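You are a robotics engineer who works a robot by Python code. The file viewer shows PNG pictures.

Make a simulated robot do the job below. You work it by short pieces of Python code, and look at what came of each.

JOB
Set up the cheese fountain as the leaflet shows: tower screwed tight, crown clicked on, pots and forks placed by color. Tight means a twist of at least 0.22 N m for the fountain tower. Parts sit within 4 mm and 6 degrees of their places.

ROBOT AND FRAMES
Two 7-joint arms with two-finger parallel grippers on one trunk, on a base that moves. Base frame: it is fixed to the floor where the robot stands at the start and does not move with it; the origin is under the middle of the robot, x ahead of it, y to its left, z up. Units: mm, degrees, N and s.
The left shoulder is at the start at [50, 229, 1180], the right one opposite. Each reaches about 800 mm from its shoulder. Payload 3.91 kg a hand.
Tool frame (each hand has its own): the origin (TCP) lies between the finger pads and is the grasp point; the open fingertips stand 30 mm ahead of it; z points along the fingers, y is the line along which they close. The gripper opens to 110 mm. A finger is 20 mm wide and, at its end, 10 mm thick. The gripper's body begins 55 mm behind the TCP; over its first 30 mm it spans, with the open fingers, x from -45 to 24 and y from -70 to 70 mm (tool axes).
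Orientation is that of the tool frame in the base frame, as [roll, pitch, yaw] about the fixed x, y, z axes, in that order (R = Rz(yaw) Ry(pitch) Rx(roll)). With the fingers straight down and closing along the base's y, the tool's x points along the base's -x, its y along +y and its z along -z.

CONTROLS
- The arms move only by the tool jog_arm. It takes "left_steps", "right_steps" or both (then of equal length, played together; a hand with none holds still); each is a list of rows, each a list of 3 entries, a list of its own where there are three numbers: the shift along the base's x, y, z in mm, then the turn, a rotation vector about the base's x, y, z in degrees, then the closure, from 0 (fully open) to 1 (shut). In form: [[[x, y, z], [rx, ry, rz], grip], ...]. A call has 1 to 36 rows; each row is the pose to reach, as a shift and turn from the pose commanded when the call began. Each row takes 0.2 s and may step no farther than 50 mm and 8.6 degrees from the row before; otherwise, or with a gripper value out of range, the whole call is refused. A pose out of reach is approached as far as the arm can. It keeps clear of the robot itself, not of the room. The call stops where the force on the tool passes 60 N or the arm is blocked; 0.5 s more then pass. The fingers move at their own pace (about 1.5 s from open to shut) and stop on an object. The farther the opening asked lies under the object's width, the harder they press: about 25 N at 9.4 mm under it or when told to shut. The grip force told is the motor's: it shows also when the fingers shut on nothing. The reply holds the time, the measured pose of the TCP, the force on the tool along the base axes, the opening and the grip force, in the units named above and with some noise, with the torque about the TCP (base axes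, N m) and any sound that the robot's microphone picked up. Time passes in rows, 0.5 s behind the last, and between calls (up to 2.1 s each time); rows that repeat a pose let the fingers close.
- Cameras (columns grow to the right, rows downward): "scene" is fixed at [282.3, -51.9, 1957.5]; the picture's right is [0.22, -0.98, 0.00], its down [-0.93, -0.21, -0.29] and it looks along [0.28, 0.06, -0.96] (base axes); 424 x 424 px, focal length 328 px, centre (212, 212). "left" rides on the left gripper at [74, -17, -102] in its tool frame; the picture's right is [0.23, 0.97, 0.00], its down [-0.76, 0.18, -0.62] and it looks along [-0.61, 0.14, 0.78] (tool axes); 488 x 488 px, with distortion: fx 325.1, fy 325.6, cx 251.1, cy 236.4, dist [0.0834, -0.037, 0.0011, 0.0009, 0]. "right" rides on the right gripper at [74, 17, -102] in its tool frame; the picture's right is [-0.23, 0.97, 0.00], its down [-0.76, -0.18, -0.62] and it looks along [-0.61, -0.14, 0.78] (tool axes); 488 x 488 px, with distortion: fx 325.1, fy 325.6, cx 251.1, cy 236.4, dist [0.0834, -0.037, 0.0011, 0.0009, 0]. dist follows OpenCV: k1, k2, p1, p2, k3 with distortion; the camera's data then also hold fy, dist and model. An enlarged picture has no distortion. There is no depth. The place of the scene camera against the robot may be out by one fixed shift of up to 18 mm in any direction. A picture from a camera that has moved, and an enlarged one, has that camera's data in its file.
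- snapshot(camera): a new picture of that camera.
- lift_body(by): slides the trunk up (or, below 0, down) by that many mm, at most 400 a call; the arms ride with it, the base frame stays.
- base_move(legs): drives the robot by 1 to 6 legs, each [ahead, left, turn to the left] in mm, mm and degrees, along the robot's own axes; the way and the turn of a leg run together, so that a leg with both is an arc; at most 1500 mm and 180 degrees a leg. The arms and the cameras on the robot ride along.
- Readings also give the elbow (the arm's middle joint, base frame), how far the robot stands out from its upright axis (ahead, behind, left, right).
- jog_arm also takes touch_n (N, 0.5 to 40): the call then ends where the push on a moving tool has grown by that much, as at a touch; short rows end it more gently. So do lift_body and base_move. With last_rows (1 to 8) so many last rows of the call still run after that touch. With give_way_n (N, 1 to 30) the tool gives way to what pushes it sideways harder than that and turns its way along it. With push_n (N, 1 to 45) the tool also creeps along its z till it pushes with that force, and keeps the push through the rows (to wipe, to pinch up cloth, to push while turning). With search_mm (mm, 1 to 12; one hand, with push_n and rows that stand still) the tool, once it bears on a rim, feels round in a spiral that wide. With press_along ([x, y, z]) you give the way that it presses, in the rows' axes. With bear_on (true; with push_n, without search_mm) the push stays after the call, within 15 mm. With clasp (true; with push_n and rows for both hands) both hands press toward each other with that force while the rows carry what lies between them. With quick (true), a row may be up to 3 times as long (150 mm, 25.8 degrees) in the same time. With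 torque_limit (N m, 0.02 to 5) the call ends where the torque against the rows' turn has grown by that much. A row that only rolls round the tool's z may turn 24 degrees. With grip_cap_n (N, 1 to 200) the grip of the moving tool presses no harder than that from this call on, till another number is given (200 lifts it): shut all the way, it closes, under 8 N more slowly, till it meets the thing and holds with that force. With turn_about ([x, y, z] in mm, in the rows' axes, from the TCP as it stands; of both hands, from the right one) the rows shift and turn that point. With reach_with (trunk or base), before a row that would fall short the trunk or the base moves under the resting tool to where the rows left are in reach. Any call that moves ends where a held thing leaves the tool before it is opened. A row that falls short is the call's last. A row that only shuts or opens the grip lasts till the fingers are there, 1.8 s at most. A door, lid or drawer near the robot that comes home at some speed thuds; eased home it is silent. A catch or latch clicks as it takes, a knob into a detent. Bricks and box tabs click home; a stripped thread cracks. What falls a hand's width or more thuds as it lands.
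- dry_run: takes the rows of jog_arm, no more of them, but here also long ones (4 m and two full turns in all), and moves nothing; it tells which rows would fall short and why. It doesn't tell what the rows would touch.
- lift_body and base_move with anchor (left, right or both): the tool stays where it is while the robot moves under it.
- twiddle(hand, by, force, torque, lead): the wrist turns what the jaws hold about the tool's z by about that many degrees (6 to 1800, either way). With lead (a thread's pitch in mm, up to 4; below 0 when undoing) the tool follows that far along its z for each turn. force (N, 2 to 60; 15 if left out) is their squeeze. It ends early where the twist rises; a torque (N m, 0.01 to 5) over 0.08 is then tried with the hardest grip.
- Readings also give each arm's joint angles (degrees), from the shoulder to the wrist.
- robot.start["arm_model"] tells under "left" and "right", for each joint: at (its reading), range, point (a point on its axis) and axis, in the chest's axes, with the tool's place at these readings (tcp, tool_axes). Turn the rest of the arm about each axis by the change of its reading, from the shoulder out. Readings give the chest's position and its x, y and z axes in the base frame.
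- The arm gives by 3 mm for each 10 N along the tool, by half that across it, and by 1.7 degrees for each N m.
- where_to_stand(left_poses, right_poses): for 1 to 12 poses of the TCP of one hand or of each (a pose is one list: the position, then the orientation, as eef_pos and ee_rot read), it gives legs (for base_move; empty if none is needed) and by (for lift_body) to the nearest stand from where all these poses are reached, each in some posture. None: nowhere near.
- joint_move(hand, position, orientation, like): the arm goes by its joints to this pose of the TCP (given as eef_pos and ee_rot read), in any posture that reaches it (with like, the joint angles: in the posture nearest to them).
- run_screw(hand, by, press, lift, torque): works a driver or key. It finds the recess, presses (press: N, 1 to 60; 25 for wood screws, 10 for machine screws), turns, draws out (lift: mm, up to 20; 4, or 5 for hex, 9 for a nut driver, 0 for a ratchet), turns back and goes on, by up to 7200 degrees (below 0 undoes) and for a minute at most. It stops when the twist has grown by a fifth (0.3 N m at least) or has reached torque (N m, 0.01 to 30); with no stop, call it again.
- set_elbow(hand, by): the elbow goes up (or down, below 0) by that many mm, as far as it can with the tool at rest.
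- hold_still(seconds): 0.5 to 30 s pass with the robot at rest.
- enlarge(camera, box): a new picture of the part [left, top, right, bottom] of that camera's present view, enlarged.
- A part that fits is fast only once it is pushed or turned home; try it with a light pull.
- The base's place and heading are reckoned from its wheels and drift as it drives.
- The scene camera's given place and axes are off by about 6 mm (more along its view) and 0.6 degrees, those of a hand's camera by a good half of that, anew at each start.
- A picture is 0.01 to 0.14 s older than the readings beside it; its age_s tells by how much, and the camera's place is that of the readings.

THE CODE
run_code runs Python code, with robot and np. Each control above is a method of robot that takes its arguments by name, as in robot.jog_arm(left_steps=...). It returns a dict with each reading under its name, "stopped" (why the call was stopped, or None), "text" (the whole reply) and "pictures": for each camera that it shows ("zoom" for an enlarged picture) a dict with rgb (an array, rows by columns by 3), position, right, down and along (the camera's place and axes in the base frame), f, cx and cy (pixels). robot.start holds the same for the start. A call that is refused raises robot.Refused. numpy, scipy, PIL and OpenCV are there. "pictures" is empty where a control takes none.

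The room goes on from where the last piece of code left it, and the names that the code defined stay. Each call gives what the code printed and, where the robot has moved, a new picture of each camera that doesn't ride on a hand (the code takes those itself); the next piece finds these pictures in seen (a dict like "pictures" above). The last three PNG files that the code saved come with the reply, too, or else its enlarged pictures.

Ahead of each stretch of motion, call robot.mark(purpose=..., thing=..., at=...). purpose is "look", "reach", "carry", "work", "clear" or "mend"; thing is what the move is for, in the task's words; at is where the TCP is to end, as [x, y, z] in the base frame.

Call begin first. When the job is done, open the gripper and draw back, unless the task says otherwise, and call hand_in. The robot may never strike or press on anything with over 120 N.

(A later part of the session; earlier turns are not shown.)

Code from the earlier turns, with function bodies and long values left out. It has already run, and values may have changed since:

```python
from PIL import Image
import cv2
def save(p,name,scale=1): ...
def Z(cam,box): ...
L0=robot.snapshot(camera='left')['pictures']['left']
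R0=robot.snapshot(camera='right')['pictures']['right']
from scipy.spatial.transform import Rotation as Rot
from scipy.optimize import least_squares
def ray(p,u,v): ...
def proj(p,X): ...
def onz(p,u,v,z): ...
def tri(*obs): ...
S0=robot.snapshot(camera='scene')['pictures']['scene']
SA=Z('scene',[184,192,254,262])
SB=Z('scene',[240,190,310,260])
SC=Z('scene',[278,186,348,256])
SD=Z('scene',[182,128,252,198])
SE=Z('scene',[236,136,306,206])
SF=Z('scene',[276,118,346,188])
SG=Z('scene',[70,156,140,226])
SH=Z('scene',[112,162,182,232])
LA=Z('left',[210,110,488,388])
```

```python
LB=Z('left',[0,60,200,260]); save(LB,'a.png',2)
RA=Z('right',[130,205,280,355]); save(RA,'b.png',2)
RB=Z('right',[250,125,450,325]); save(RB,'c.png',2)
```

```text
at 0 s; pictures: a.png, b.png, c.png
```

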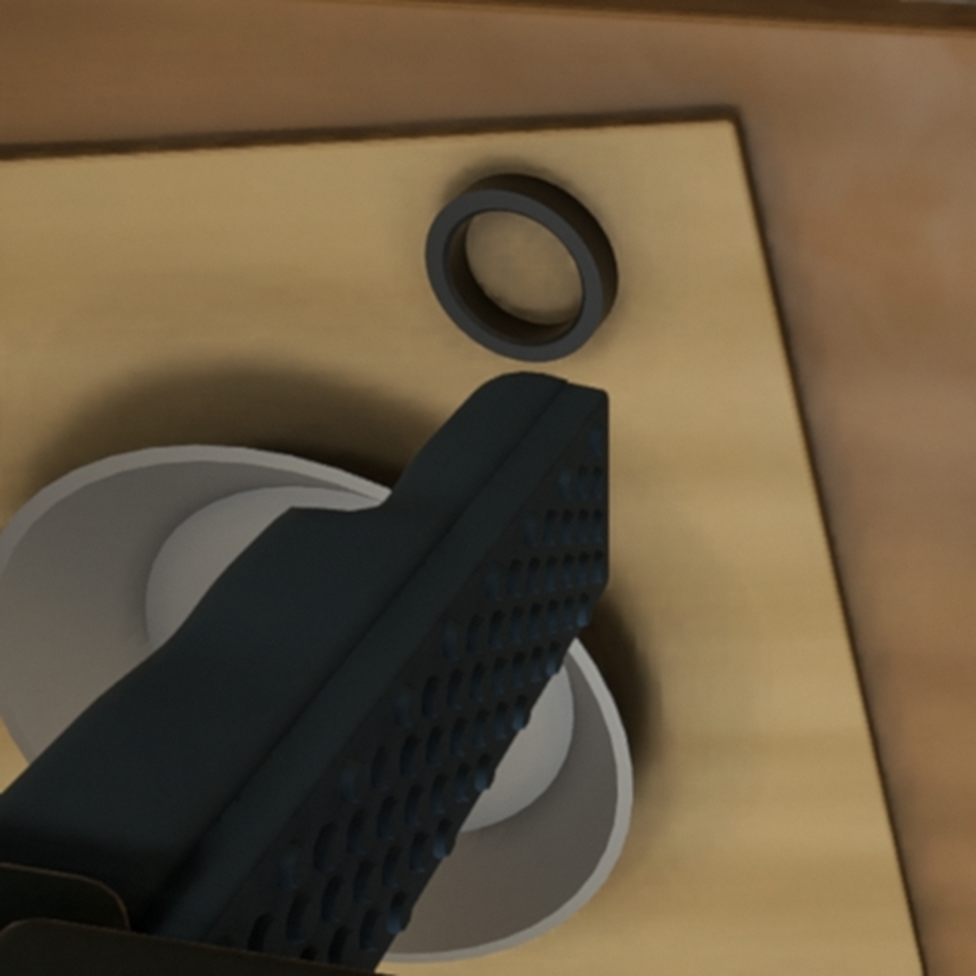

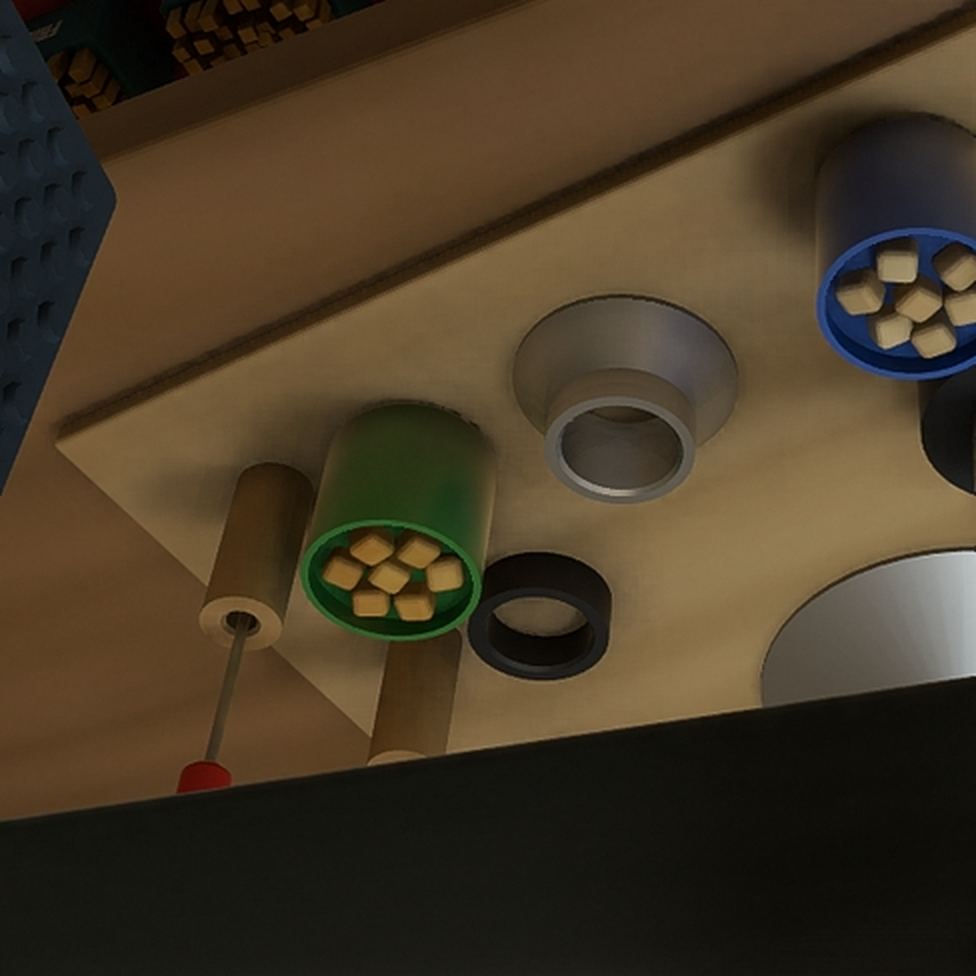

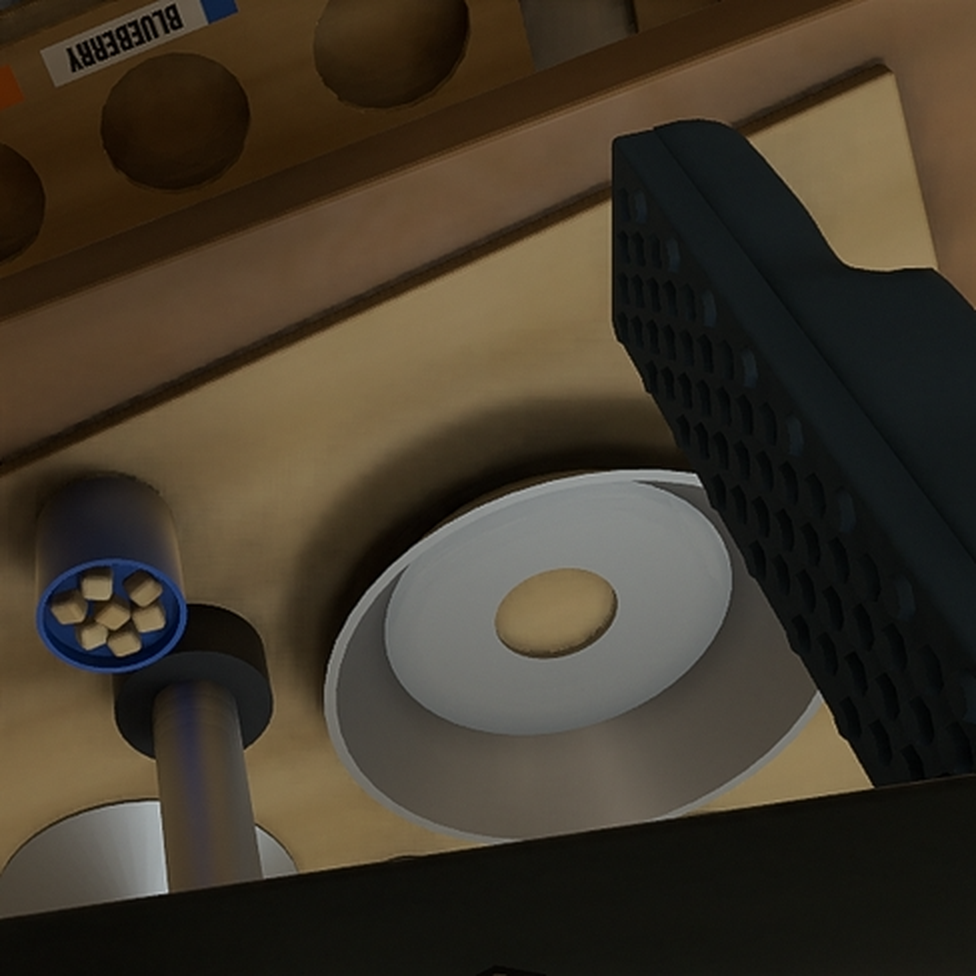

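```python
h=lambda p,u,v:(p,u/2,v/2)
F={
'boardNL':[h(SA,97,738),h(LB,733,121),h(RB,891,72)],
'ring1':[h(SA,288,616),h(LB,514,275)],
'bowlhole':[h(SA,552,228),h(RB,556,613)],
'boardNR':[h(SC,736,701),h(RA,56,443)],
'greenpot':[h(SC,463,500),h(RA,392,580)],
'bluepot':[h(SB,346,550),h(RB,112,615)],
'tier4':[h(SC,205,520),h(RA,620,449)],
'ring3':[h(SC,395,305),h(RA,538,634)],
'redstand':[h(SC,620,520),h(RA,241,623)],
'pin':[h(SG,577,305),h(LA,493,618)],
'boss':[h(SG,591,327),h(LA,486,587)],
'yelh':[h(SH,620,368),h(LA,112,493)],
'redh':[h(SG,96,418),h(LA,841,511)],
'bluering':[h(SH,564,733),h(LA,159,228)],
'matFR':[h(SH,762,87),h(LA,54,596)],
}
for k,o in F.items():
    X,e=tri(*o);print(k,X.round(1),np.round(e,1))
print(tri(*F['boardNL'][1:]))
```

```text
boardNL [462.9  57.7 808.2] [3.9 0.2 4.1]
ring1 [503.7  12.9 827.3] [0. 0.]
bowlhole [639.5 -40.  817.2] [2.4 2.4]
boardNR [ 604.5 -438.6  815.2] [1.4 1.4]
greenpot [ 632.2 -341.6  861.2] [0.5 0.5]
bluepot [ 567.7 -187.2  861.7] [0.8 0.8]
tier4 [ 615.2 -274.8  844.2] [0.2 0.2]
ring3 [ 697.2 -323.6  829.3] [0.5 0.5]
redstand [ 634.9 -384.5  865.2] [0.7 0.7]
pin [634.3 357.1 901.6] [5. 5.]
boss [634.2 357.9 884.7] [4.8 4.8]
yelh [638.6 202.3 864.8] [3.4 3.4]
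redh [588.4 508.7 847.4] [5.3 5.3]
bluering [534.2 196.2 836.6] [2.7 2.7]
matFR [756.3 195.9 812. ] [3.3 3.3]
(array([465.61556925,  56.66381999, 805.22348607]), [1.8364635755784566, 1.8364635755785088])
at 0 s; pictures: none, as the robot has not moved
```

```python
SW=Z('scene',[110,230,304,424]); save(SW,'a.png',2)
SR=Z('scene',[220,272,310,362]); save(SR,'b.png',2)
SL=Z('scene',[95,195,185,285]); save(SL,'c.png',2)
for nm,p in (('L',L0),('R',R0)):
    st=robot.start; s='left' if nm=='L' else 'right'
    Rm=Rot.from_euler('xyz',st[s+'_ee_rot'],degrees=True).as_matrix(); t=np.array(st[s+'_eef_pos'])
    print(nm,(2*proj(p,[t+Rm@np.array([x,y,30]) for x in (10,-10) for y in (55,-55)])).round(1))
    print(Rm.T@(p['position']-t))
```

```text
L [[750.9 379. ]
 [254.3 271.8]
 [713.  448. ]
 [255.4 357.6]]
[  72.   -17.4 -100.7]
R [[749.9 277.9]
 [258.7 384.4]
 [749.1 362.4]
 [295.7 452.3]]
[  73.39243084   17.45137707 -101.45886129]
at 0 s; pictures: a.png, b.png, c.png
```

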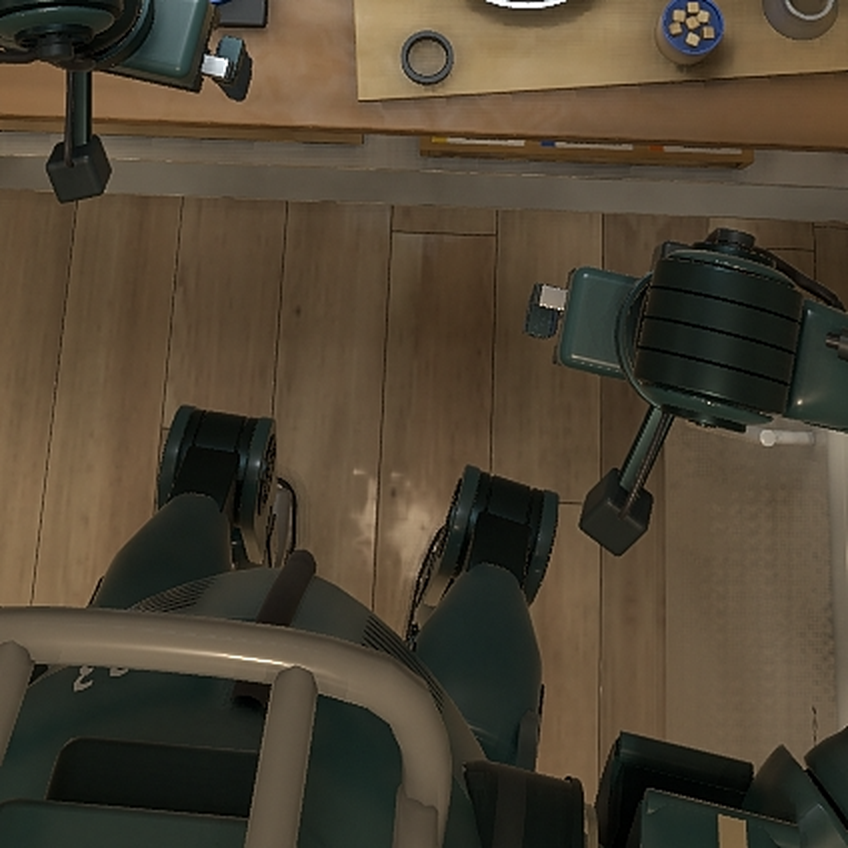

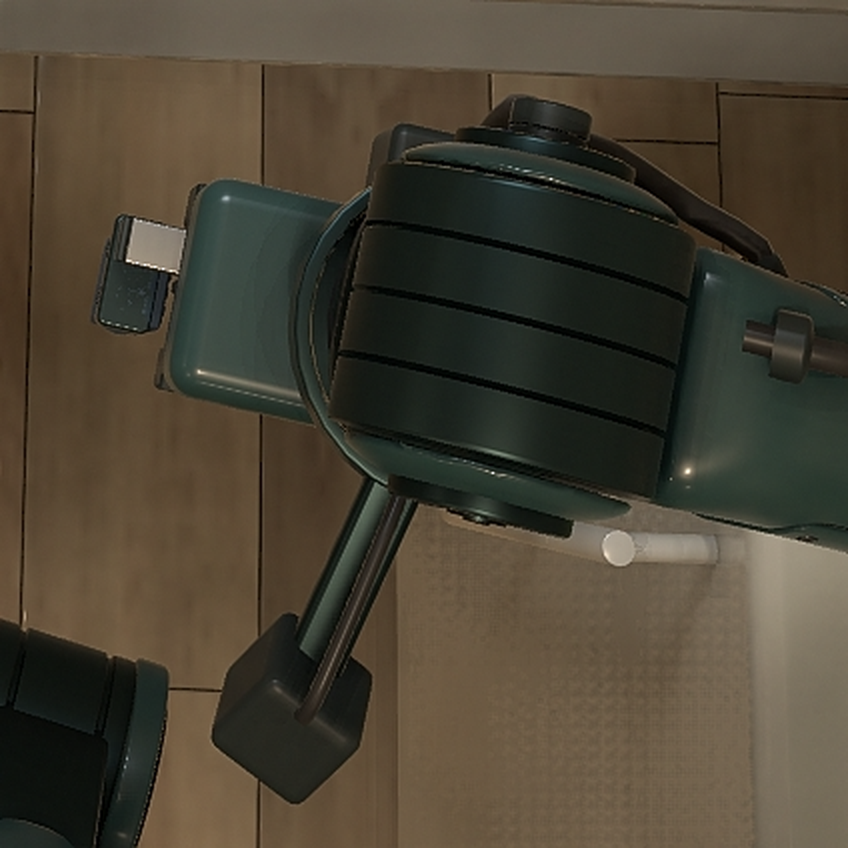

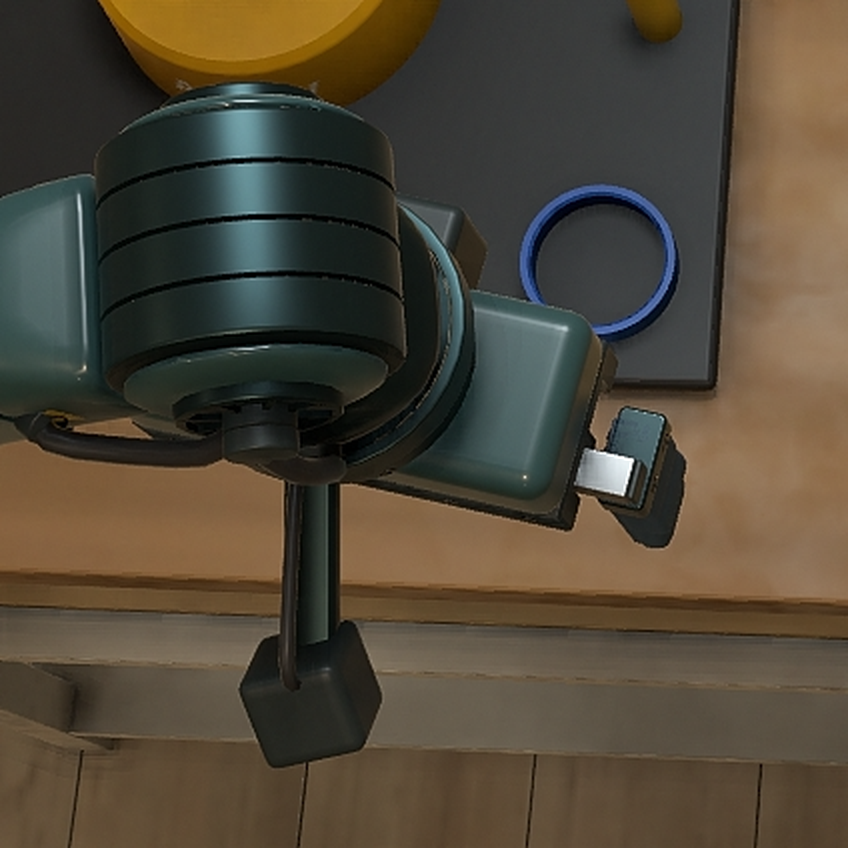

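```python
for i in range(3):
    r=robot.snapshot(camera='left'); print(r['pictures']['left']['position'], r['pictures']['left']['along'], [k for k in r.keys()] if i==0 else '')
print(r['text'])
for z in (400,500,600,700):
    print(z,'kneeL',onz(SW,225/2,412/2,z).round(),'kneeR',onz(SW,515/2,478/2,z).round())
print('edge',onz(SW,0,118/2,805).round(),onz(SW,847/2,150/2,805).round())
print('plinth',onz(SW,0,195/2,0).round(),onz(SW,847/2,222/2,0).round())
print('counter corners',onz(S0,26,252,805).round(),onz(S0,50,150,805).round(),onz(S0,423,282,805).round(),onz(S0,423,120,805).round())
for z in (0,300,600,800): print('cart',z,onz(S0,303,330,z).round(),onz(S0,330,325,z).round())
save(Z('scene',[264,264,424,424]),'a.png',2)
save(Z('scene',[296,115,336,155]),'b.png',2)
save(Z('scene',[118,76,142,100]),'c.png',2)
```

```text
[ 338.   146.3 1214.9] [ 0.6072  0.1402 -0.7821] ['stopped', 'text', 'taken', 'pictures']
[ 338.   146.3 1214.9] [ 0.6072  0.1402 -0.7821] 
[ 338.   146.3 1214.9] [ 0.6072  0.1402 -0.7821] 
taken
400 kneeL [179. 158. 400.] kneeR [ 182. -146.  400.]
500 kneeL [186. 145. 500.] kneeR [ 188. -140.  500.]
600 kneeL [192. 131. 600.] kneeR [ 195. -134.  600.]
700 kneeL [199. 118. 700.] kneeR [ 201. -128.  700.]
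edge [383. 340. 805.] [ 507. -332.  805.]
plinth [354. 581.   0.] [ 568. -540.    0.]
counter corners [335. 636. 805.] [733. 697. 805.] [ 536. -742.  805.] [1186. -719.  805.]
cart 0 [ 297. -574.    0.] [ 357. -719.    0.]
cart 300 [ 295. -494.  300.] [ 345. -617.  300.]
cart 600 [ 292. -414.  600.] [ 334. -514.  600.]
cart 800 [ 291. -360.  800.] [ 326. -446.  800.]
at 0 s; pictures: a.png, b.png, c.png
```

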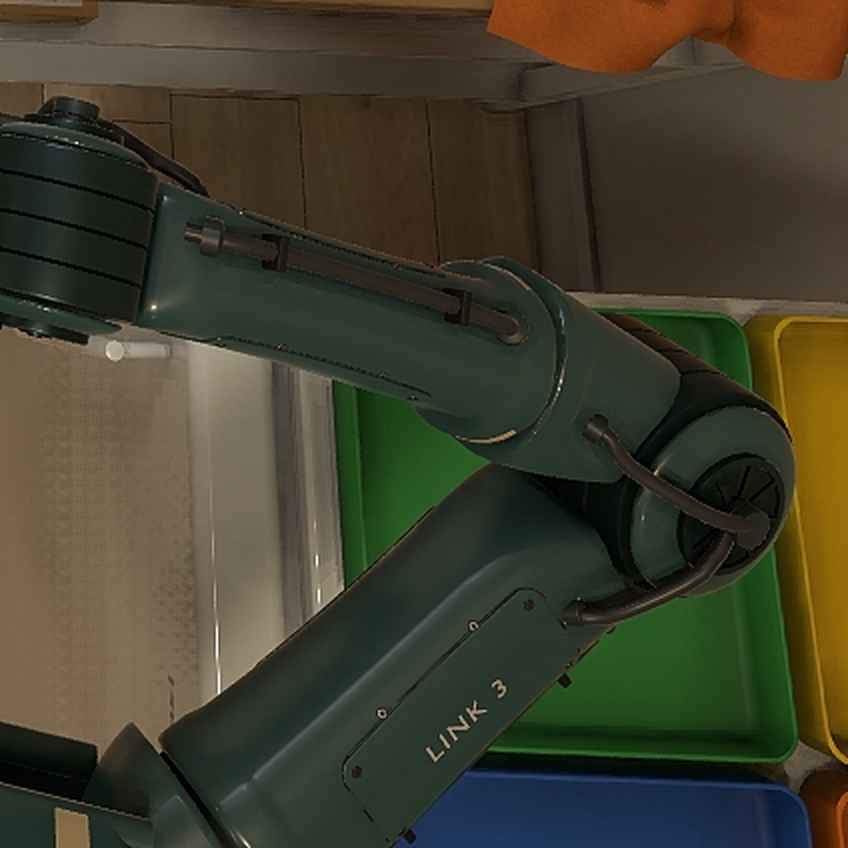

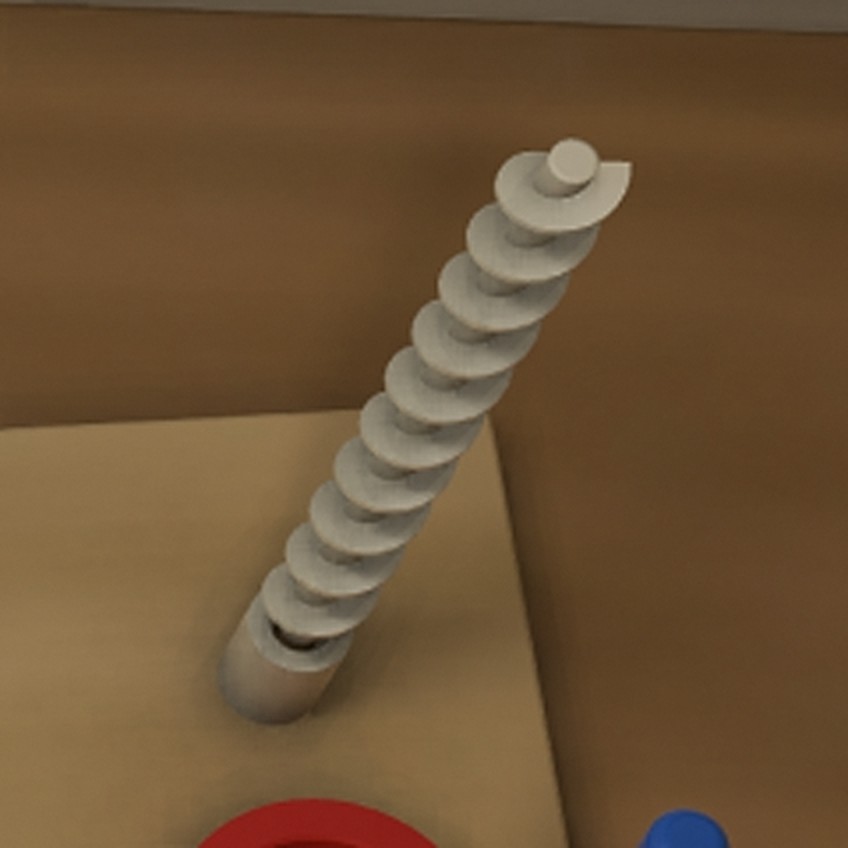

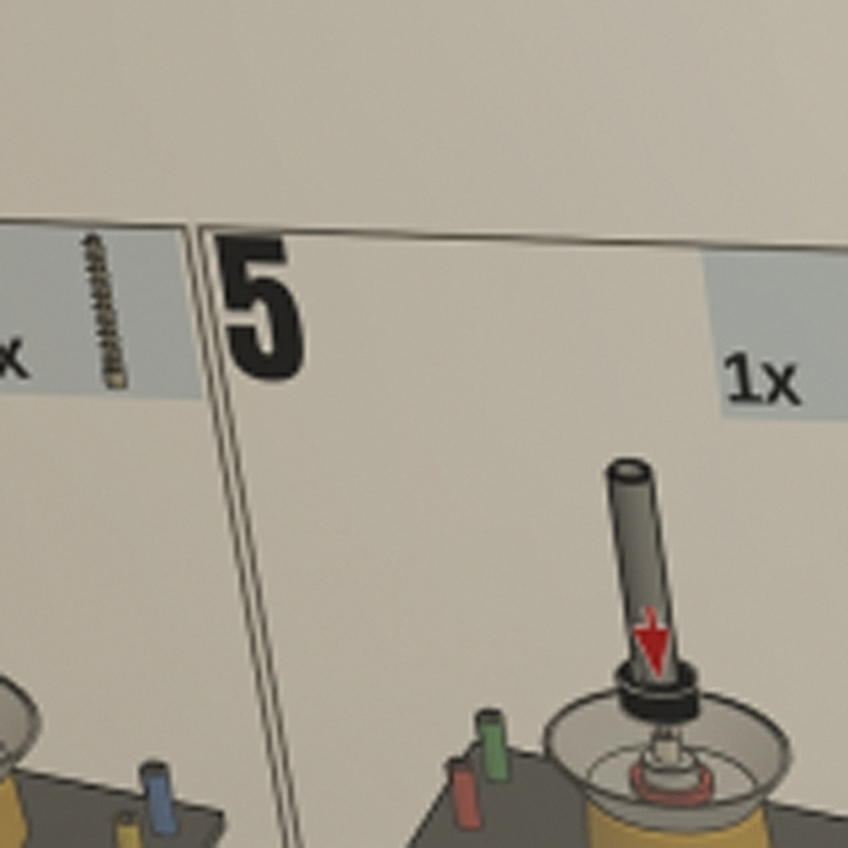

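```python
def corr(p,dt,dr):
    # correction given in the camera's own axes
    q=dict(p); M=np.stack([p['right'],p['down'],p['along']],1)
    U,_,Vt=np.linalg.svd(M); M=U@Vt
    q['position']=np.array(p['position'])+M@dt
    M2=M@Rot.from_rotvec(np.radians(dr)).as_matrix()
    q['right'],q['down'],q['along']=M2[:,0],M2[:,1],M2[:,2]
    return q
def camid(p):
    if p['position'][2]>1900: return 0
    return 1 if p['position'][1]>0 else 2
keys=list(F.keys())
X0=np.array([tri(*F[k])[0] for k in keys])
same=[('boardNL','boardNR'),('greenpot','bluepot'),('ring1','ring3'),('yelh','redh')]
def res(x):
    c=x[:18].reshape(3,6);X=x[18:].reshape(-1,3);out=[]
    for i,k in enumerate(keys):
        for p,u,v in F[k]:
            j=camid(p);q=corr(p,c[j,:3],c[j,3:]);out+=list((proj(q,X[i])[0]-[u,v])/0.7)
    for a,b in same: out.append((X[keys.index(a),2]-X[keys.index(b),2])/0.2)
    out+=list((X[keys.index('pin'),:2]-X[keys.index('boss'),:2])/0.2)
    out+=list(c[0,:3]/10)+list(c[0,3:]/0.5)
    for j in (1,2): out+=list(c[j,:3]/2.5)+list(c[j,3:]/0.25)
    return np.array(out)
s=least_squares(res,np.r_[np.zeros(18),X0.ravel()])
C0=s.x[:18].reshape(3,6);print(C0.round(2),np.sqrt(np.mean(s.fun**2)))
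for k,X in zip(keys,s.x[18:].reshape(-1,3)):print(k,X.round(1))
```

```text
[[-1.37  1.45  7.75  0.26  0.31  0.06]
 [ 0.92  1.81 -0.95 -0.09  0.1  -0.07]
 [-1.29 -1.13  0.87  0.23 -0.02  0.07]] 0.3768460857498565
boardNL [467.5  57.4 799.4]
ring1 [511.5   9.8 814.8]
bowlhole [647.4 -41.1 804.9]
boardNR [ 613.  -447.1  799.4]
greenpot [ 641. -348.  847.]
bluepot [ 576.2 -190.7  847. ]
tier4 [ 624.4 -280.2  828.9]
ring3 [ 707.  -329.7  814.8]
redstand [ 643.2 -391.3  852. ]
pin [637.6 355.9 901.8]
boss [637.6 356.  885.5]
yelh [647.2 202.7 856.4]
redh [587.9 500.4 856.4]
bluering [545.5 198.3 816.6]
matFR [764.8 195.5 805.7]
at 0 s; pictures: none, as the robot has not moved
```

```python
from scipy.ndimage import map_coordinates, gaussian_filter
from PIL import ImageDraw
def sc(p): return corr(p,C0[0,:3],C0[0,3:])
def circ(c,r,n=72,a0=0,a1=360):
    a=np.radians(np.linspace(a0,a1,n,endpoint=(a1-a0)<360))
    return np.array(c)+r*np.stack([np.cos(a),np.sin(a),0*a],1)
def edges(p,pts3,win=4,sig=0.8,sign=0,closed=True,thr=3):
    uv=proj(p,pts3); t=np.gradient(uv,axis=0); t/=np.linalg.norm(t,axis=1)[:,None]; n=np.stack([t[:,1],-t[:,0]],1)
    cen=uv.mean(0); n*=np.sign(np.sum((uv-cen)*n,1)+1e-9)[:,None]
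    im=gaussian_filter(p['rgb'].astype(float),(sig,sig,0)); s=np.arange(-win,win+.01,.25); out=[]
    H,W=im.shape[:2]
    for a,b in zip(uv,n):
        q=a+s[:,None]*b
        if q.min()<1 or q[:,0].max()>W-2 or q[:,1].max()>H-2: continue
        v=np.stack([map_coordinates(im[...,c],[q[:,1]-.5,q[:,0]-.5],order=3,prefilter=False) for c in range(3)],1)
        d=np.gradient(v,axis=0)*4
        g=np.linalg.norm(d,axis=1) if sign==0 else sign*d.sum(1)/1.732
        i=g.argmax()
        if 0<i<len(s)-1 and g[i]>thr:
            den=g[i-1]-2*g[i]+g[i+1]; o=0.5*(g[i-1]-g[i+1])/den if den<0 else 0
            out.append(a+(s[i]+o*.25)*b)
    return np.array(out)
def rays(p,uv):
    uv=np.array(uv,float).reshape(-1,2); fy=p.get('fy',p['f'])
    if 'dist' in p and np.any(p['dist']):
        K=np.array([[p['f'],0,p['cx']],[0,fy,p['cy']],[0,0,1]]); xy=cv2.undistortPoints(uv[:,None],K,np.array(p['dist']))[:,0]
    else: xy=(uv-[p['cx'],p['cy']])/[p['f'],fy]
    return xy[:,:1]*p['right']+xy[:,1:]*p['down']+p['along']
def plane(p,uv,z):
    d=rays(p,uv);o=p['position'];return o+d*((z-o[2])/d[:,2])[:,None]
def fitc(p,c,r,wins=(5,2.5),a=(0,360),sign=0,fixr=False,n=72):
    c=np.array(c,float)
    for w in wins:
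        e=edges(p,circ(c,r,n,*a),w,sign=sign); P=plane(p,e,c[2])
        if fixr:
            s=least_squares(lambda x:np.linalg.norm(P[:,:2]-x[:2],axis=1)-r,c[:2],loss='cauchy',f_scale=.25); c[:2]=s.x
        else:
            s=least_squares(lambda x:np.linalg.norm(P[:,:2]-x[:2],axis=1)-x[2],[*c[:2],r],loss='cauchy',f_scale=.25); c[:2]=s.x[:2]; r=s.x[2]
    ok=np.abs(s.fun)<0.6
    return c,r,e[ok],float(np.median(np.abs(s.fun)))
def draw(p,curves,name,scale=2,pts=None):
    im=Image.fromarray(p['rgb'].astype(np.uint8)).resize((int(p['rgb'].shape[1]*scale),int(p['rgb'].shape[0]*scale)),Image.LANCZOS);d=ImageDraw.Draw(im)
    for cv in curves:
        for u,v in proj(p,cv)*scale: d.ellipse([u-.8,v-.8,u+.8,v+.8],fill=(255,0,255))
    if pts is not None:
        for u,v in np.array(pts)*scale: d.ellipse([u-1,v-1,u+1,v+1],fill=(0,255,255))
    im.save(name)
def guess(p,u,v,rpx,z):
    c=onz(p,u/2,v/2,z); return c,np.linalg.norm(onz(p,(u+rpx)/2,v/2,z)-c)
def hgt(p,u,v,xy):
    o,d=ray(p,u/2,v/2); t=np.dot(np.array(xy)-o[:2],d[:2])/np.dot(d[:2],d[:2]); X=o+t*d; return round(X[2],1),round(float(np.linalg.norm(X[:2]-xy)),1)
zb=799.5
items={'ring1o':(SA,288,616,72,815),'ring1i':(SA,288,616,57,815),'bowlhole':(SA,552,228,70,803),'bowlfloor':(SA,552,230,200,803),'bowlrim':(SA,558,200,296,836),
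'towtop_o':(SB,420,147,53,970),'towtop_i':(SB,420,147,43,970),'collar':(SB,312,335,96,823),'bluepot':(SB,346,550,85,847),'t4rim':(SB,643,493,105,801),'t4neck':(SB,665,471,69,829),'t4bore':(SB,665,471,57,829),
'greenpot':(SC,463,500,84,847),'ring3':(SC,395,305,72,815),'redstand':(SC,620,520,38,852),'yelstand':(SC,576,267,38,852),
'crown':(SD,208,244,86,822),'redpot':(SD,175,395,78,847),'t2rim':(SD,539,456,168,801),'t2neck':(SD,542,418,65,829),
'yelpot':(SE,249,184,78,847),'t3rim':(SE,488,266,133,801),'t3neck':(SE,504,226,65,829),'ring2':(SE,217,504,69,815),'t1rim':(SE,544,637,208,801),'t1neck':(SE,562,601,67,829),
'seal':(SF,428,505,92,807),'seal_i':(SF,428,505,68,807),'bluestand':(SF,517,613,36,852),
'boss':(SG,591,327,66,885.5),'greenh':(SG,133,180,30,856),'redh':(SG,96,418,30,856),'blueh':(SH,636,130,30,856),'yelh':(SH,620,368,31,856),'bluering':(SH,564,733,100,817),'bluering_i':(SH,564,733,87,817)}
G={}
for k,(p,u,v,rp,z) in items.items():
    q=sc(p);c,r=guess(q,u,v,rp,z);c,r,e,m=fitc(q,c,r,wins=(2.5,1.5));G[k]=(c,r);print(k,c.round(1),'D',round(2*r,1),len(e),round(m,2))
print('tower top',hgt(sc(SB),420,147,G['collar'][0][:2]))
ab=onz(sc(SF),397/2,351/2,zb);print('auger',ab,hgt(sc(SF),569,56,ab[:2]),hgt(sc(SF),413,321,ab[:2]))
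for n,p,st,pts in (('red',SC,'redstand',[(758,406),(685,465)]),('yel',SC,'yelstand',[(707,134),(637,203)]),('blue',SF,'bluestand',[(636,447),(573,534)])):
    print(n,[hgt(sc(p),*a,G[st][0][:2]) for a in pts])
print('green stand',onz(sc(SC),534/2,24/2,852))
print('crown base', hgt(sc(SD),210,262,G['crown'][0][:2]))
```

```text
ring1o [511.6  10.  815. ] D 42.5 66 0.03
ring1i [512.2  10.3 815. ] D 33.1 66 0.14
bowlhole [648.1 -41.1 803. ] D 42.9 72 0.03
bowlfloor [648.1 -41.1 803. ] D 121.2 72 0.04
bowlrim [647.9 -41.  836. ] D 174.2 47 0.05
towtop_o [ 654.5 -176.3  970. ] D 29.5 65 0.09
towtop_i [ 654.  -176.2  970. ] D 22.7 72 0.02
collar [ 644.9 -173.2  823. ] D 56.7 57 0.04
bluepot [ 576.1 -190.7  847. ] D 48.6 72 0.03
t4rim [ 624.8 -280.5  801. ] D 63.4 63 0.12
t4neck [ 624.6 -280.3  829. ] D 40.5 72 0.04
t4bore [ 624.7 -280.3  829. ] D 34.1 66 0.04
greenpot [ 641.  -348.2  847. ] D 48.6 72 0.03
ring3 [ 706.9 -330.1  815. ] D 42.5 68 0.04
redstand [ 643.4 -391.5  852. ] D 22.2 67 0.04
yelstand [ 716.3 -370.4  852. ] D 22.2 64 0.06
crown [863.2 123.  822. ] D 54.7 72 0.03
redpot [798.3 117.2 847. ] D 48.6 72 0.05
t2rim [824.9   6.7 801. ] D 107.2 65 0.08
t2neck [824.    6.7 829. ] D 40.5 72 0.03
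yelpot [884.8 -93.5 847. ] D 48.6 72 0.04
t3rim [ 898.8 -175.   801. ] D 85.0 65 0.07
t3neck [ 897.9 -174.7  829. ] D 40.5 72 0.04
ring2 [ 792.3 -104.6  815. ] D 42.5 68 0.05
t1rim [ 777.5 -212.2  801. ] D 129.6 64 0.06
t1neck [ 776.8 -211.9  829. ] D 40.5 72 0.03
seal [ 917.8 -307.5  807. ] D 58.8 70 0.03
seal_i [ 917.5 -307.2  807. ] D 42.9 69 0.09
bluestand [ 862.2 -328.3  852. ] D 22.2 67 0.05
boss [637.2 355.6 885.5] D 37.3 72 0.05
greenh [662.6 515.5 856. ] D 18.2 72 0.05
redh [588.1 500.8 856. ] D 18.2 72 0.05
blueh [721.5 217.6 856. ] D 18.3 72 0.02
yelh [647.  202.9 856. ] D 18.3 72 0.03
bluering [545.3 198.7 817. ] D 58.8 64 0.03
bluering_i [544.9 198.  817. ] D 51.7 58 0.11
tower top (np.float64(994.2), 0.2)
auger [ 973.91211046 -291.96102634  799.5       ] (np.float64(970.8), 0.7) (np.float64(818.8), 0.5)
red [(np.float64(960.9), 3.4), (np.float64(906.0), 2.0)]
yel [(np.float64(960.6), 2.8), (np.float64(905.8), 1.9)]
blue [(np.float64(959.3), 1.6), (np.float64(905.3), 1.2)]
green stand [ 789.17058701 -349.19242692  852.        ]
crown base (np.float64(810.4), 0.4)
at 0 s; pictures: none, as the robot has not moved
```

```python
AM=robot.start['arm_model']
def rodr(k,a):
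    K=np.array([[0,-k[2],k[1]],[k[2],0,-k[0]],[-k[1],k[0],0]]);return np.eye(3)+np.sin(a)*K+(1-np.cos(a))*K@K
ARM={}
for s_ in ('left','right'):
    m=AM[s_];ax=np.array(m['axis']);ax/=np.linalg.norm(ax,axis=1)[:,None]
    ARM[s_]=dict(q0=np.array(m['at']),rng=np.array(m['range']),P=np.array(m['point']),A=ax,t=np.array(m['tcp']),R=np.array(m['tool_axes']).T)
def fk(s,q):
    m=ARM[s];R=np.eye(3);t=np.zeros(3);Ps=[];As=[]
    for i in range(7):
        Ps.append(R@m['P'][i]+t);As.append(R@m['A'][i])
        Ri=rodr(m['A'][i],np.radians(q[i]-m['q0'][i]));t=t+R@(m['P'][i]-Ri@m['P'][i]);R=R@Ri
    return R@m['t']+t,R@m['R'],np.array(Ps),np.array(As)
def ik(s,t,R,q,it=60,pull=0.05):
    m=ARM[s];q=np.array(q,float);lo,hi=m['rng'].T;mid=(lo+hi)/2;half=(hi-lo)/2
    for k in range(it):
        t1,R1,P,A=fk(s,q);e=np.r_[(t-t1)/200,Rot.from_matrix(R@R1.T).as_rotvec()]
        J=np.r_[np.cross(A,t1-P).T/200,A.T]
        Ji=J.T@np.linalg.inv(J@J.T+1e-3*np.eye(6));dq=Ji@e
        if k<it-8:
            g=-((q-mid)/half)**5*pull*6; dq+=(np.eye(7)-np.linalg.pinv(J)@J)@g
        n=np.abs(dq).max()
        if n>.3:dq*=.3/n
        q=np.clip(q+np.degrees(dq),lo,hi)
    t1,R1,P,A=fk(s,q);err=np.linalg.norm(t-t1)+np.degrees(Rot.from_matrix(R@R1.T).magnitude())*2
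    return q,err,min((q-lo).min(),(hi-q).min())
def Rz(a): return Rot.from_euler('z',a,degrees=True).as_matrix()
def Ry(a): return Rot.from_euler('y',a,degrees=True).as_matrix()
def Rx(a): return Rot.from_euler('x',a,degrees=True).as_matrix()
RUP=np.diag([1.,-1,-1])   # fingers down, camera on the far side
def Rt(psi,th): return Rz(psi)@Ry(-th)@RUP
def boxpts(x,y,z,st=5):
    g=[np.linspace(a,b,max(2,int(abs(b-a)/st)+2)) for a,b in (x,y,z)]
    P=np.stack(np.meshgrid(*g,indexing='ij'),-1).reshape(-1,3)
    m=np.zeros(len(P),bool)
    for i in range(3): m|=(P[:,i]==g[i][0])|(P[:,i]==g[i][-1])
    return P[m]
def handpts(w,side='right'):
    f=[];sg=1 if side=='right' else -1
    for s in (1,-1):
        f+=[boxpts((-10,10),(s*w/2,s*(w/2+10)),(12,30),4),boxpts((-10,10),(s*w/2,s*(w/2+16)),(-55,12))]
    a=np.radians(np.arange(0,360,12))
    b=[boxpts((-24,24),(-62,62),(-130,-55),7),boxpts((-45,-24),(-30,30),(-110,-55),7),
       np.array([[46*np.cos(t),46*np.sin(t),z] for t in a for z in np.arange(-235,-115,10.)]),
       boxpts((64,100),(sg*2,sg*37),(-130,-92),7),boxpts((24,70),(sg*0,sg*22),(-130,-108),7)]
    return np.concatenate(f),np.concatenate(b)
zb=799.5
xy=lambda k:G[k][0][:2].copy()
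OB={'bowl':[(xy('bowlhole'),61,87,zb,836)],'tower':[(xy('collar'),28.4,28.4,zb,823),(xy('collar'),14.6,14.6,823,994.5)],
'auger':[(ab[:2],10.5,10.5,zb,971)],'seal':[(xy('seal'),29.4,29.4,zb,807)],'crown':[(xy('crown'),20,27.4,zb,823)]}
for k,R_ in (('t1',64.8),('t2',53.6),('t3',42.5),('t4',31.7)): OB[k]=[(xy(k+'neck'),R_,20.3,zb,819),(xy(k+'neck'),20.3,20.3,819,829)]
for k in ('ring1','ring2','ring3'): OB[k]=[(xy(k if k!='ring1' else 'ring1o'),21.3,21.3,zb,815)]
for k in ('bluepot','greenpot','yelpot','redpot'): OB[k]=[(xy(k),24.3,24.3,zb,848)]
G['greenstand']=(np.array([789.3,-349.3,852]),11.1)
for k in ('red','yel','green','blue'):
    OB[k+'stand']=[(xy(k+'stand'),11.1,11.1,zb,852)];OB[k+'fork']=[(xy(k+'stand'),2.5,2.5,852,905),(xy(k+'stand'),8,9,905,961)]
def dist(P,prims):
    best=1e9
    for c,r0,r1,z0,z1 in prims:
        rr=np.linalg.norm(P[:,:2]-c,axis=1);z=P[:,2]
        def seg(a,b):
            a=np.array(a,float);b=np.array(b,float);Q=np.stack([rr,z],1)-a;d=b-a;t=np.clip(Q@d/(d@d),0,1);return np.linalg.norm(Q-t[:,None]*d,axis=1)
        d=np.minimum(np.minimum(seg((r0,z0),(r1,z1)),seg((0,z1),(r1,z1))),seg((0,z0),(r0,z0)))
        ins=(z>z0)&(z<z1)&(rr<r0+(r1-r0)*(z-z0)/(z1-z0));best=min(best,np.where(ins,-d,d).min())
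    return best
def clear(t,R,w,obs,skip=(),side='right'):
    f,b=handpts(w,side);f=f@R.T+t;b=b@R.T+t;al=np.r_[f,b];out=[]
    for k,pr in obs.items():
        if np.linalg.norm(pr[0][0]-t[:2])>330: continue
        out.append((round(dist(b if k in skip else al,pr),1),k))
    out.append((round(b[:,2].min()-zb,1),'board'))
    return sorted(out)
def tcp_for(g,R,gt): return np.array(g,float)-R@np.array(gt,float)
order=[('seal',803.5,30,68,(-7,0,26)),('seal',803.5,38,68,(-7,0,26)),('auger',880,55,45,(0,0,12)),('t1',824,46,54,(-6,0,26)),('ring',807,46,56,(-5,0,25)),('t2',824,46,54,(-6,0,26)),('t3',824,46,54,(-6,0,26)),('t4',824,46,54,(-6,0,26))]
obs=dict(OB);obs.pop('bowl')
def scan(k,z,th,w,gt,obs):
    o=[]
    for psi in range(-120,121,15):
        R=Rt(psi,th);c=clear(tcp_for([*OB[k][0][0],z],R,gt),R,w,obs,skip=(k,));o.append(f'{psi}:{c[0][0]:.0f}{c[0][1][:4]}')
    print(k,th,' '.join(o))
for k,z,th,w,gt in order:
    if k=='ring':
        for kk in ('ring1','ring2','ring3'): scan(kk,z,th,w,gt,obs)
    else: scan(k,z,th,w,gt,obs)
    if k=='auger': obs.pop('auger');obs.pop('seal');obs.pop('tower')
    if k in('t1','t2','t3'): obs.pop(k)
```

```text
seal 30 -120:-10auge -105:-10auge -90:-9auge -75:-2auge -60:-2blue -45:-7blue -30:-6blue -15:-8blue 0:-7blue 15:-6blue 30:-6blue 45:-5blue 60:-5blue 75:-8blue 90:-5blue 105:-2auge 120:-9auge
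seal 38 -120:-10auge -105:-10auge -90:-4auge -75:-2auge -60:-2blue -45:-7blue -30:-8blue -15:-6blue 0:-8blue 15:-7blue 30:-6blue 45:-5blue 60:-5blue 75:-9blue 90:-5blue 105:-2auge 120:-4auge
auger 55 -120:31auge -105:31auge -90:31auge -75:31auge -60:31auge -45:31auge -30:16blue -15:-7blue 0:-6blue 15:-7blue 30:-7blue 45:-5blue 60:8blue 75:28blue 90:31auge 105:31auge 120:31auge
t1 46 -120:36yelp -105:37ring -90:37ring -75:37ring -60:40ring -45:47ring -30:46ring -15:46ring 0:51ring 15:51ring 30:37yelf 45:17redf 60:-7yelf 75:-7yelf 90:-2gree 105:-4gree 120:-6gree
ring1 46 -120:34boar -105:34boar -90:34boar -75:34boar -60:34boar -45:34boar -30:34boar -15:34boar 0:34boar 15:34boar 30:34boar 45:34boar 60:34boar 75:34boar 90:34boar 105:34boar 120:34boar
ring2 46 -120:1yelp -105:11t2 -90:7t2 -75:13t2 -60:20t2 -45:22t2 -30:21t2 -15:24t2 0:25t2 15:27t2 30:31t2 45:34boar 60:31yelp 75:28yelp 90:20gree 105:10blue 120:14yelp
ring3 46 -120:5yels -105:5gree -90:3gree -75:0gree -60:-2gree -45:-9gree -30:-12gree -15:-6gree 0:-9yels 15:-10gree 30:-10yels 45:-10yels 60:-12gree 75:-9gree 90:-7yelf 105:-6yelf 120:-2gree
t2 46 -120:19redp -105:5redp -90:4redp -75:6redp -60:4redp -45:9redp -30:19redp -15:26redp 0:43redp 15:46redp 30:47ring 45:38ring 60:27yelp 75:19yelp 90:11yelp 105:5yelp 120:9yelp
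t3 46 -120:7yelp -105:4yelp -90:4yelp -75:4yelp -60:4yelp -45:5yelp -30:4yelp -15:8yelp 0:14yelp 15:15yelp 30:18yelp 45:13gree 60:-3blue 75:-4blue 90:-7blue 105:11blue 120:37blue
t4 46 -120:14gree -105:18blue -90:4blue -75:4blue -60:4blue -45:4blue -30:4blue -15:7gree 0:5gree 15:2gree 30:-0gree 45:-4gree 60:-0gree 75:-7redf 90:-6redf 105:-5yelf 120:-7yelf
at 0 s; pictures: none, as the robot has not moved
```

```python
RF1=Z('right',[330,130,488,288]); RF2=Z('right',[0,190,160,350])
def bright(p,g=0.55):
    q=dict(p);q['rgb']=(255*(p['rgb']/255.)**g).astype(np.uint8);return q
save(bright(RF1),'a.png',2);save(bright(RF2),'b.png',2)
```

```text
at 0 s; pictures: a.png, b.png
```

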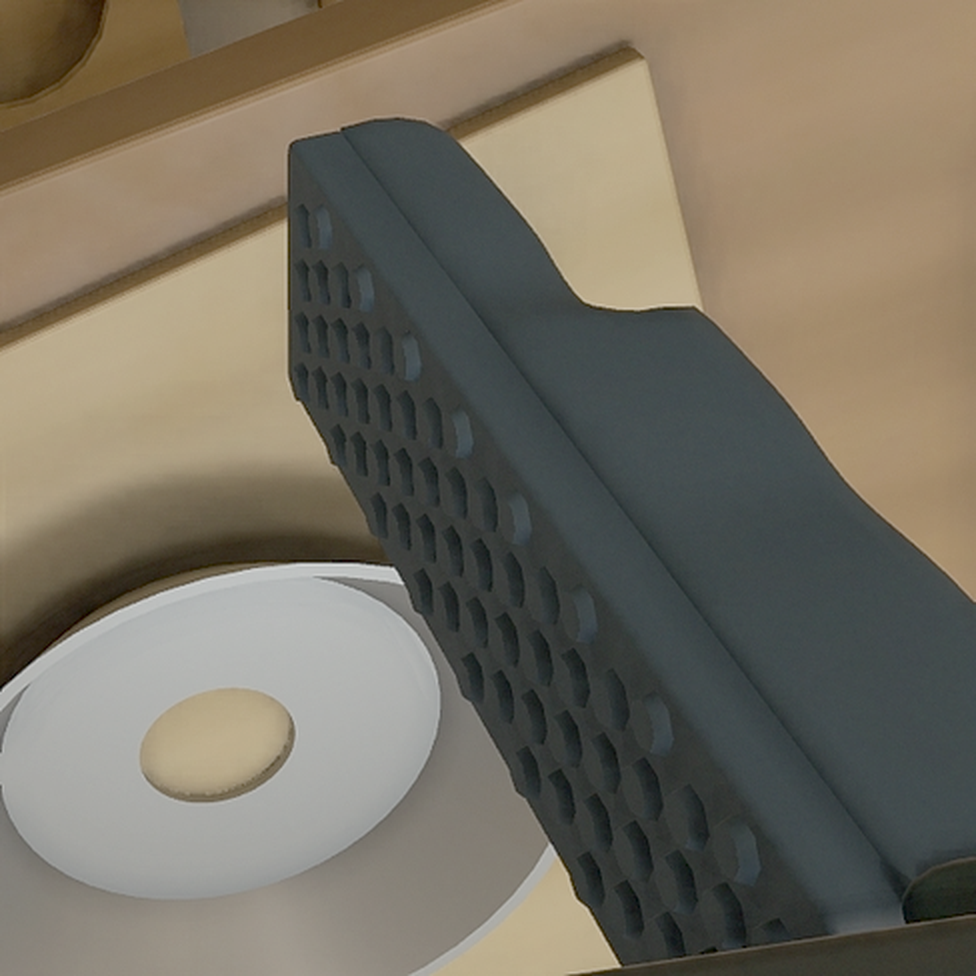

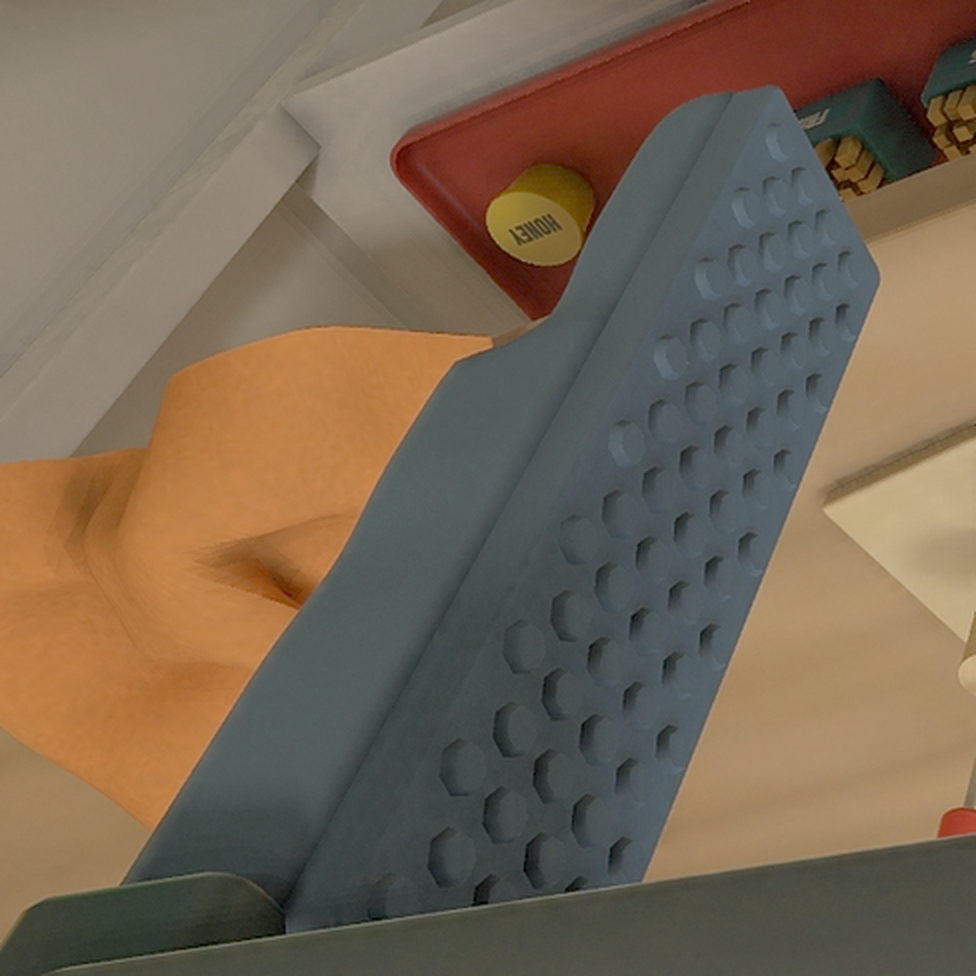

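```python
def pose(r,s): return np.array(r[s+'_eef_pos'],float),Rot.from_euler('xyz',r[s+'_ee_rot'],degrees=True).as_matrix()
tR0,RR0=pose(robot.start,'right'); tL0,RL0=pose(robot.start,'left')
def intool(p,t,R):
    q=dict(p);q['position']=R.T@(p['position']-t)
    for k in('right','down','along'):q[k]=R.T@p[k]
    return q
def onplane(p,u,v,i,val):
    o,d=ray(p,u,v);return o+d*(val-o[i])/d[i]
for nm,cc in (('raw',np.zeros(6)),('ba',C0[2])):
    a=intool(corr(RF1,cc[:3],cc[3:]),tR0,RR0);b=intool(corr(RF2,cc[:3],cc[3:]),tR0,RR0)
    print(nm,'+y pad',[onplane(a,u/2,v/2,1,55).round(1) for u,v in((290,143),(289,378),(820,915),(620,962))])
    print(nm,'-y pad',[onplane(b,u/2,v/2,1,-55).round(1) for u,v in((778,86),(881,278),(322,925),(643,880))])
    print(nm,'+y side',[onplane(a,u/2,v/2,0,10).round(1) for u,v in((290,143),(342,129),(420,120),(460,145),(585,303),(695,308),(850,490),(974,602),(820,915),(905,915))])
```

```text
raw +y pad [array([ 3.8, 55. , 29.9]), array([-15.5,  55. ,  30.2]), array([  3.4,  55. , -43.3]), array([-15.8,  55. , -28.5])]
raw -y pad [array([  5.8, -55. ,  26.4]), array([-12.9, -55. ,  26.1]), array([  6.7, -55. , -46.6]), array([-12.9, -55. , -30.8])]
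raw +y side [array([10. , 51.7, 18.2]), array([10. , 54.9, 18.6]), array([10. , 59.3, 17.7]), array([10. , 60.3, 13.6]), array([10. , 59.9, -5.9]), array([10. , 64.4, -8.3]), array([ 10. ,  63.9, -25. ]), array([ 10. ,  64.6, -33.6]), array([ 10. ,  51.5, -48.8]), array([ 10. ,  54.1, -49.4])]
ba +y pad [array([ 2.9, 55. , 35.2]), array([-17. ,  55. ,  35.7]), array([  2.1,  55. , -39.9]), array([-17.7,  55. , -24.5])]
ba -y pad [array([  8. , -55. ,  26.2]), array([-10.4, -55. ,  26. ]), array([  8.7, -55. , -45.8]), array([-10.5, -55. , -30.1])]
ba +y side [array([10. , 51.2, 21.8]), array([10. , 54.5, 22.2]), array([10. , 59. , 21.2]), array([10. , 59.9, 17. ]), array([10. , 59.4, -2.9]), array([10. , 64. , -5.4]), array([ 10. ,  63.4, -22.3]), array([ 10. ,  64.1, -31.1]), array([ 10. ,  50.7, -46.5]), array([ 10. ,  53.4, -47.1])]
at 0 s; pictures: none, as the robot has not moved
```

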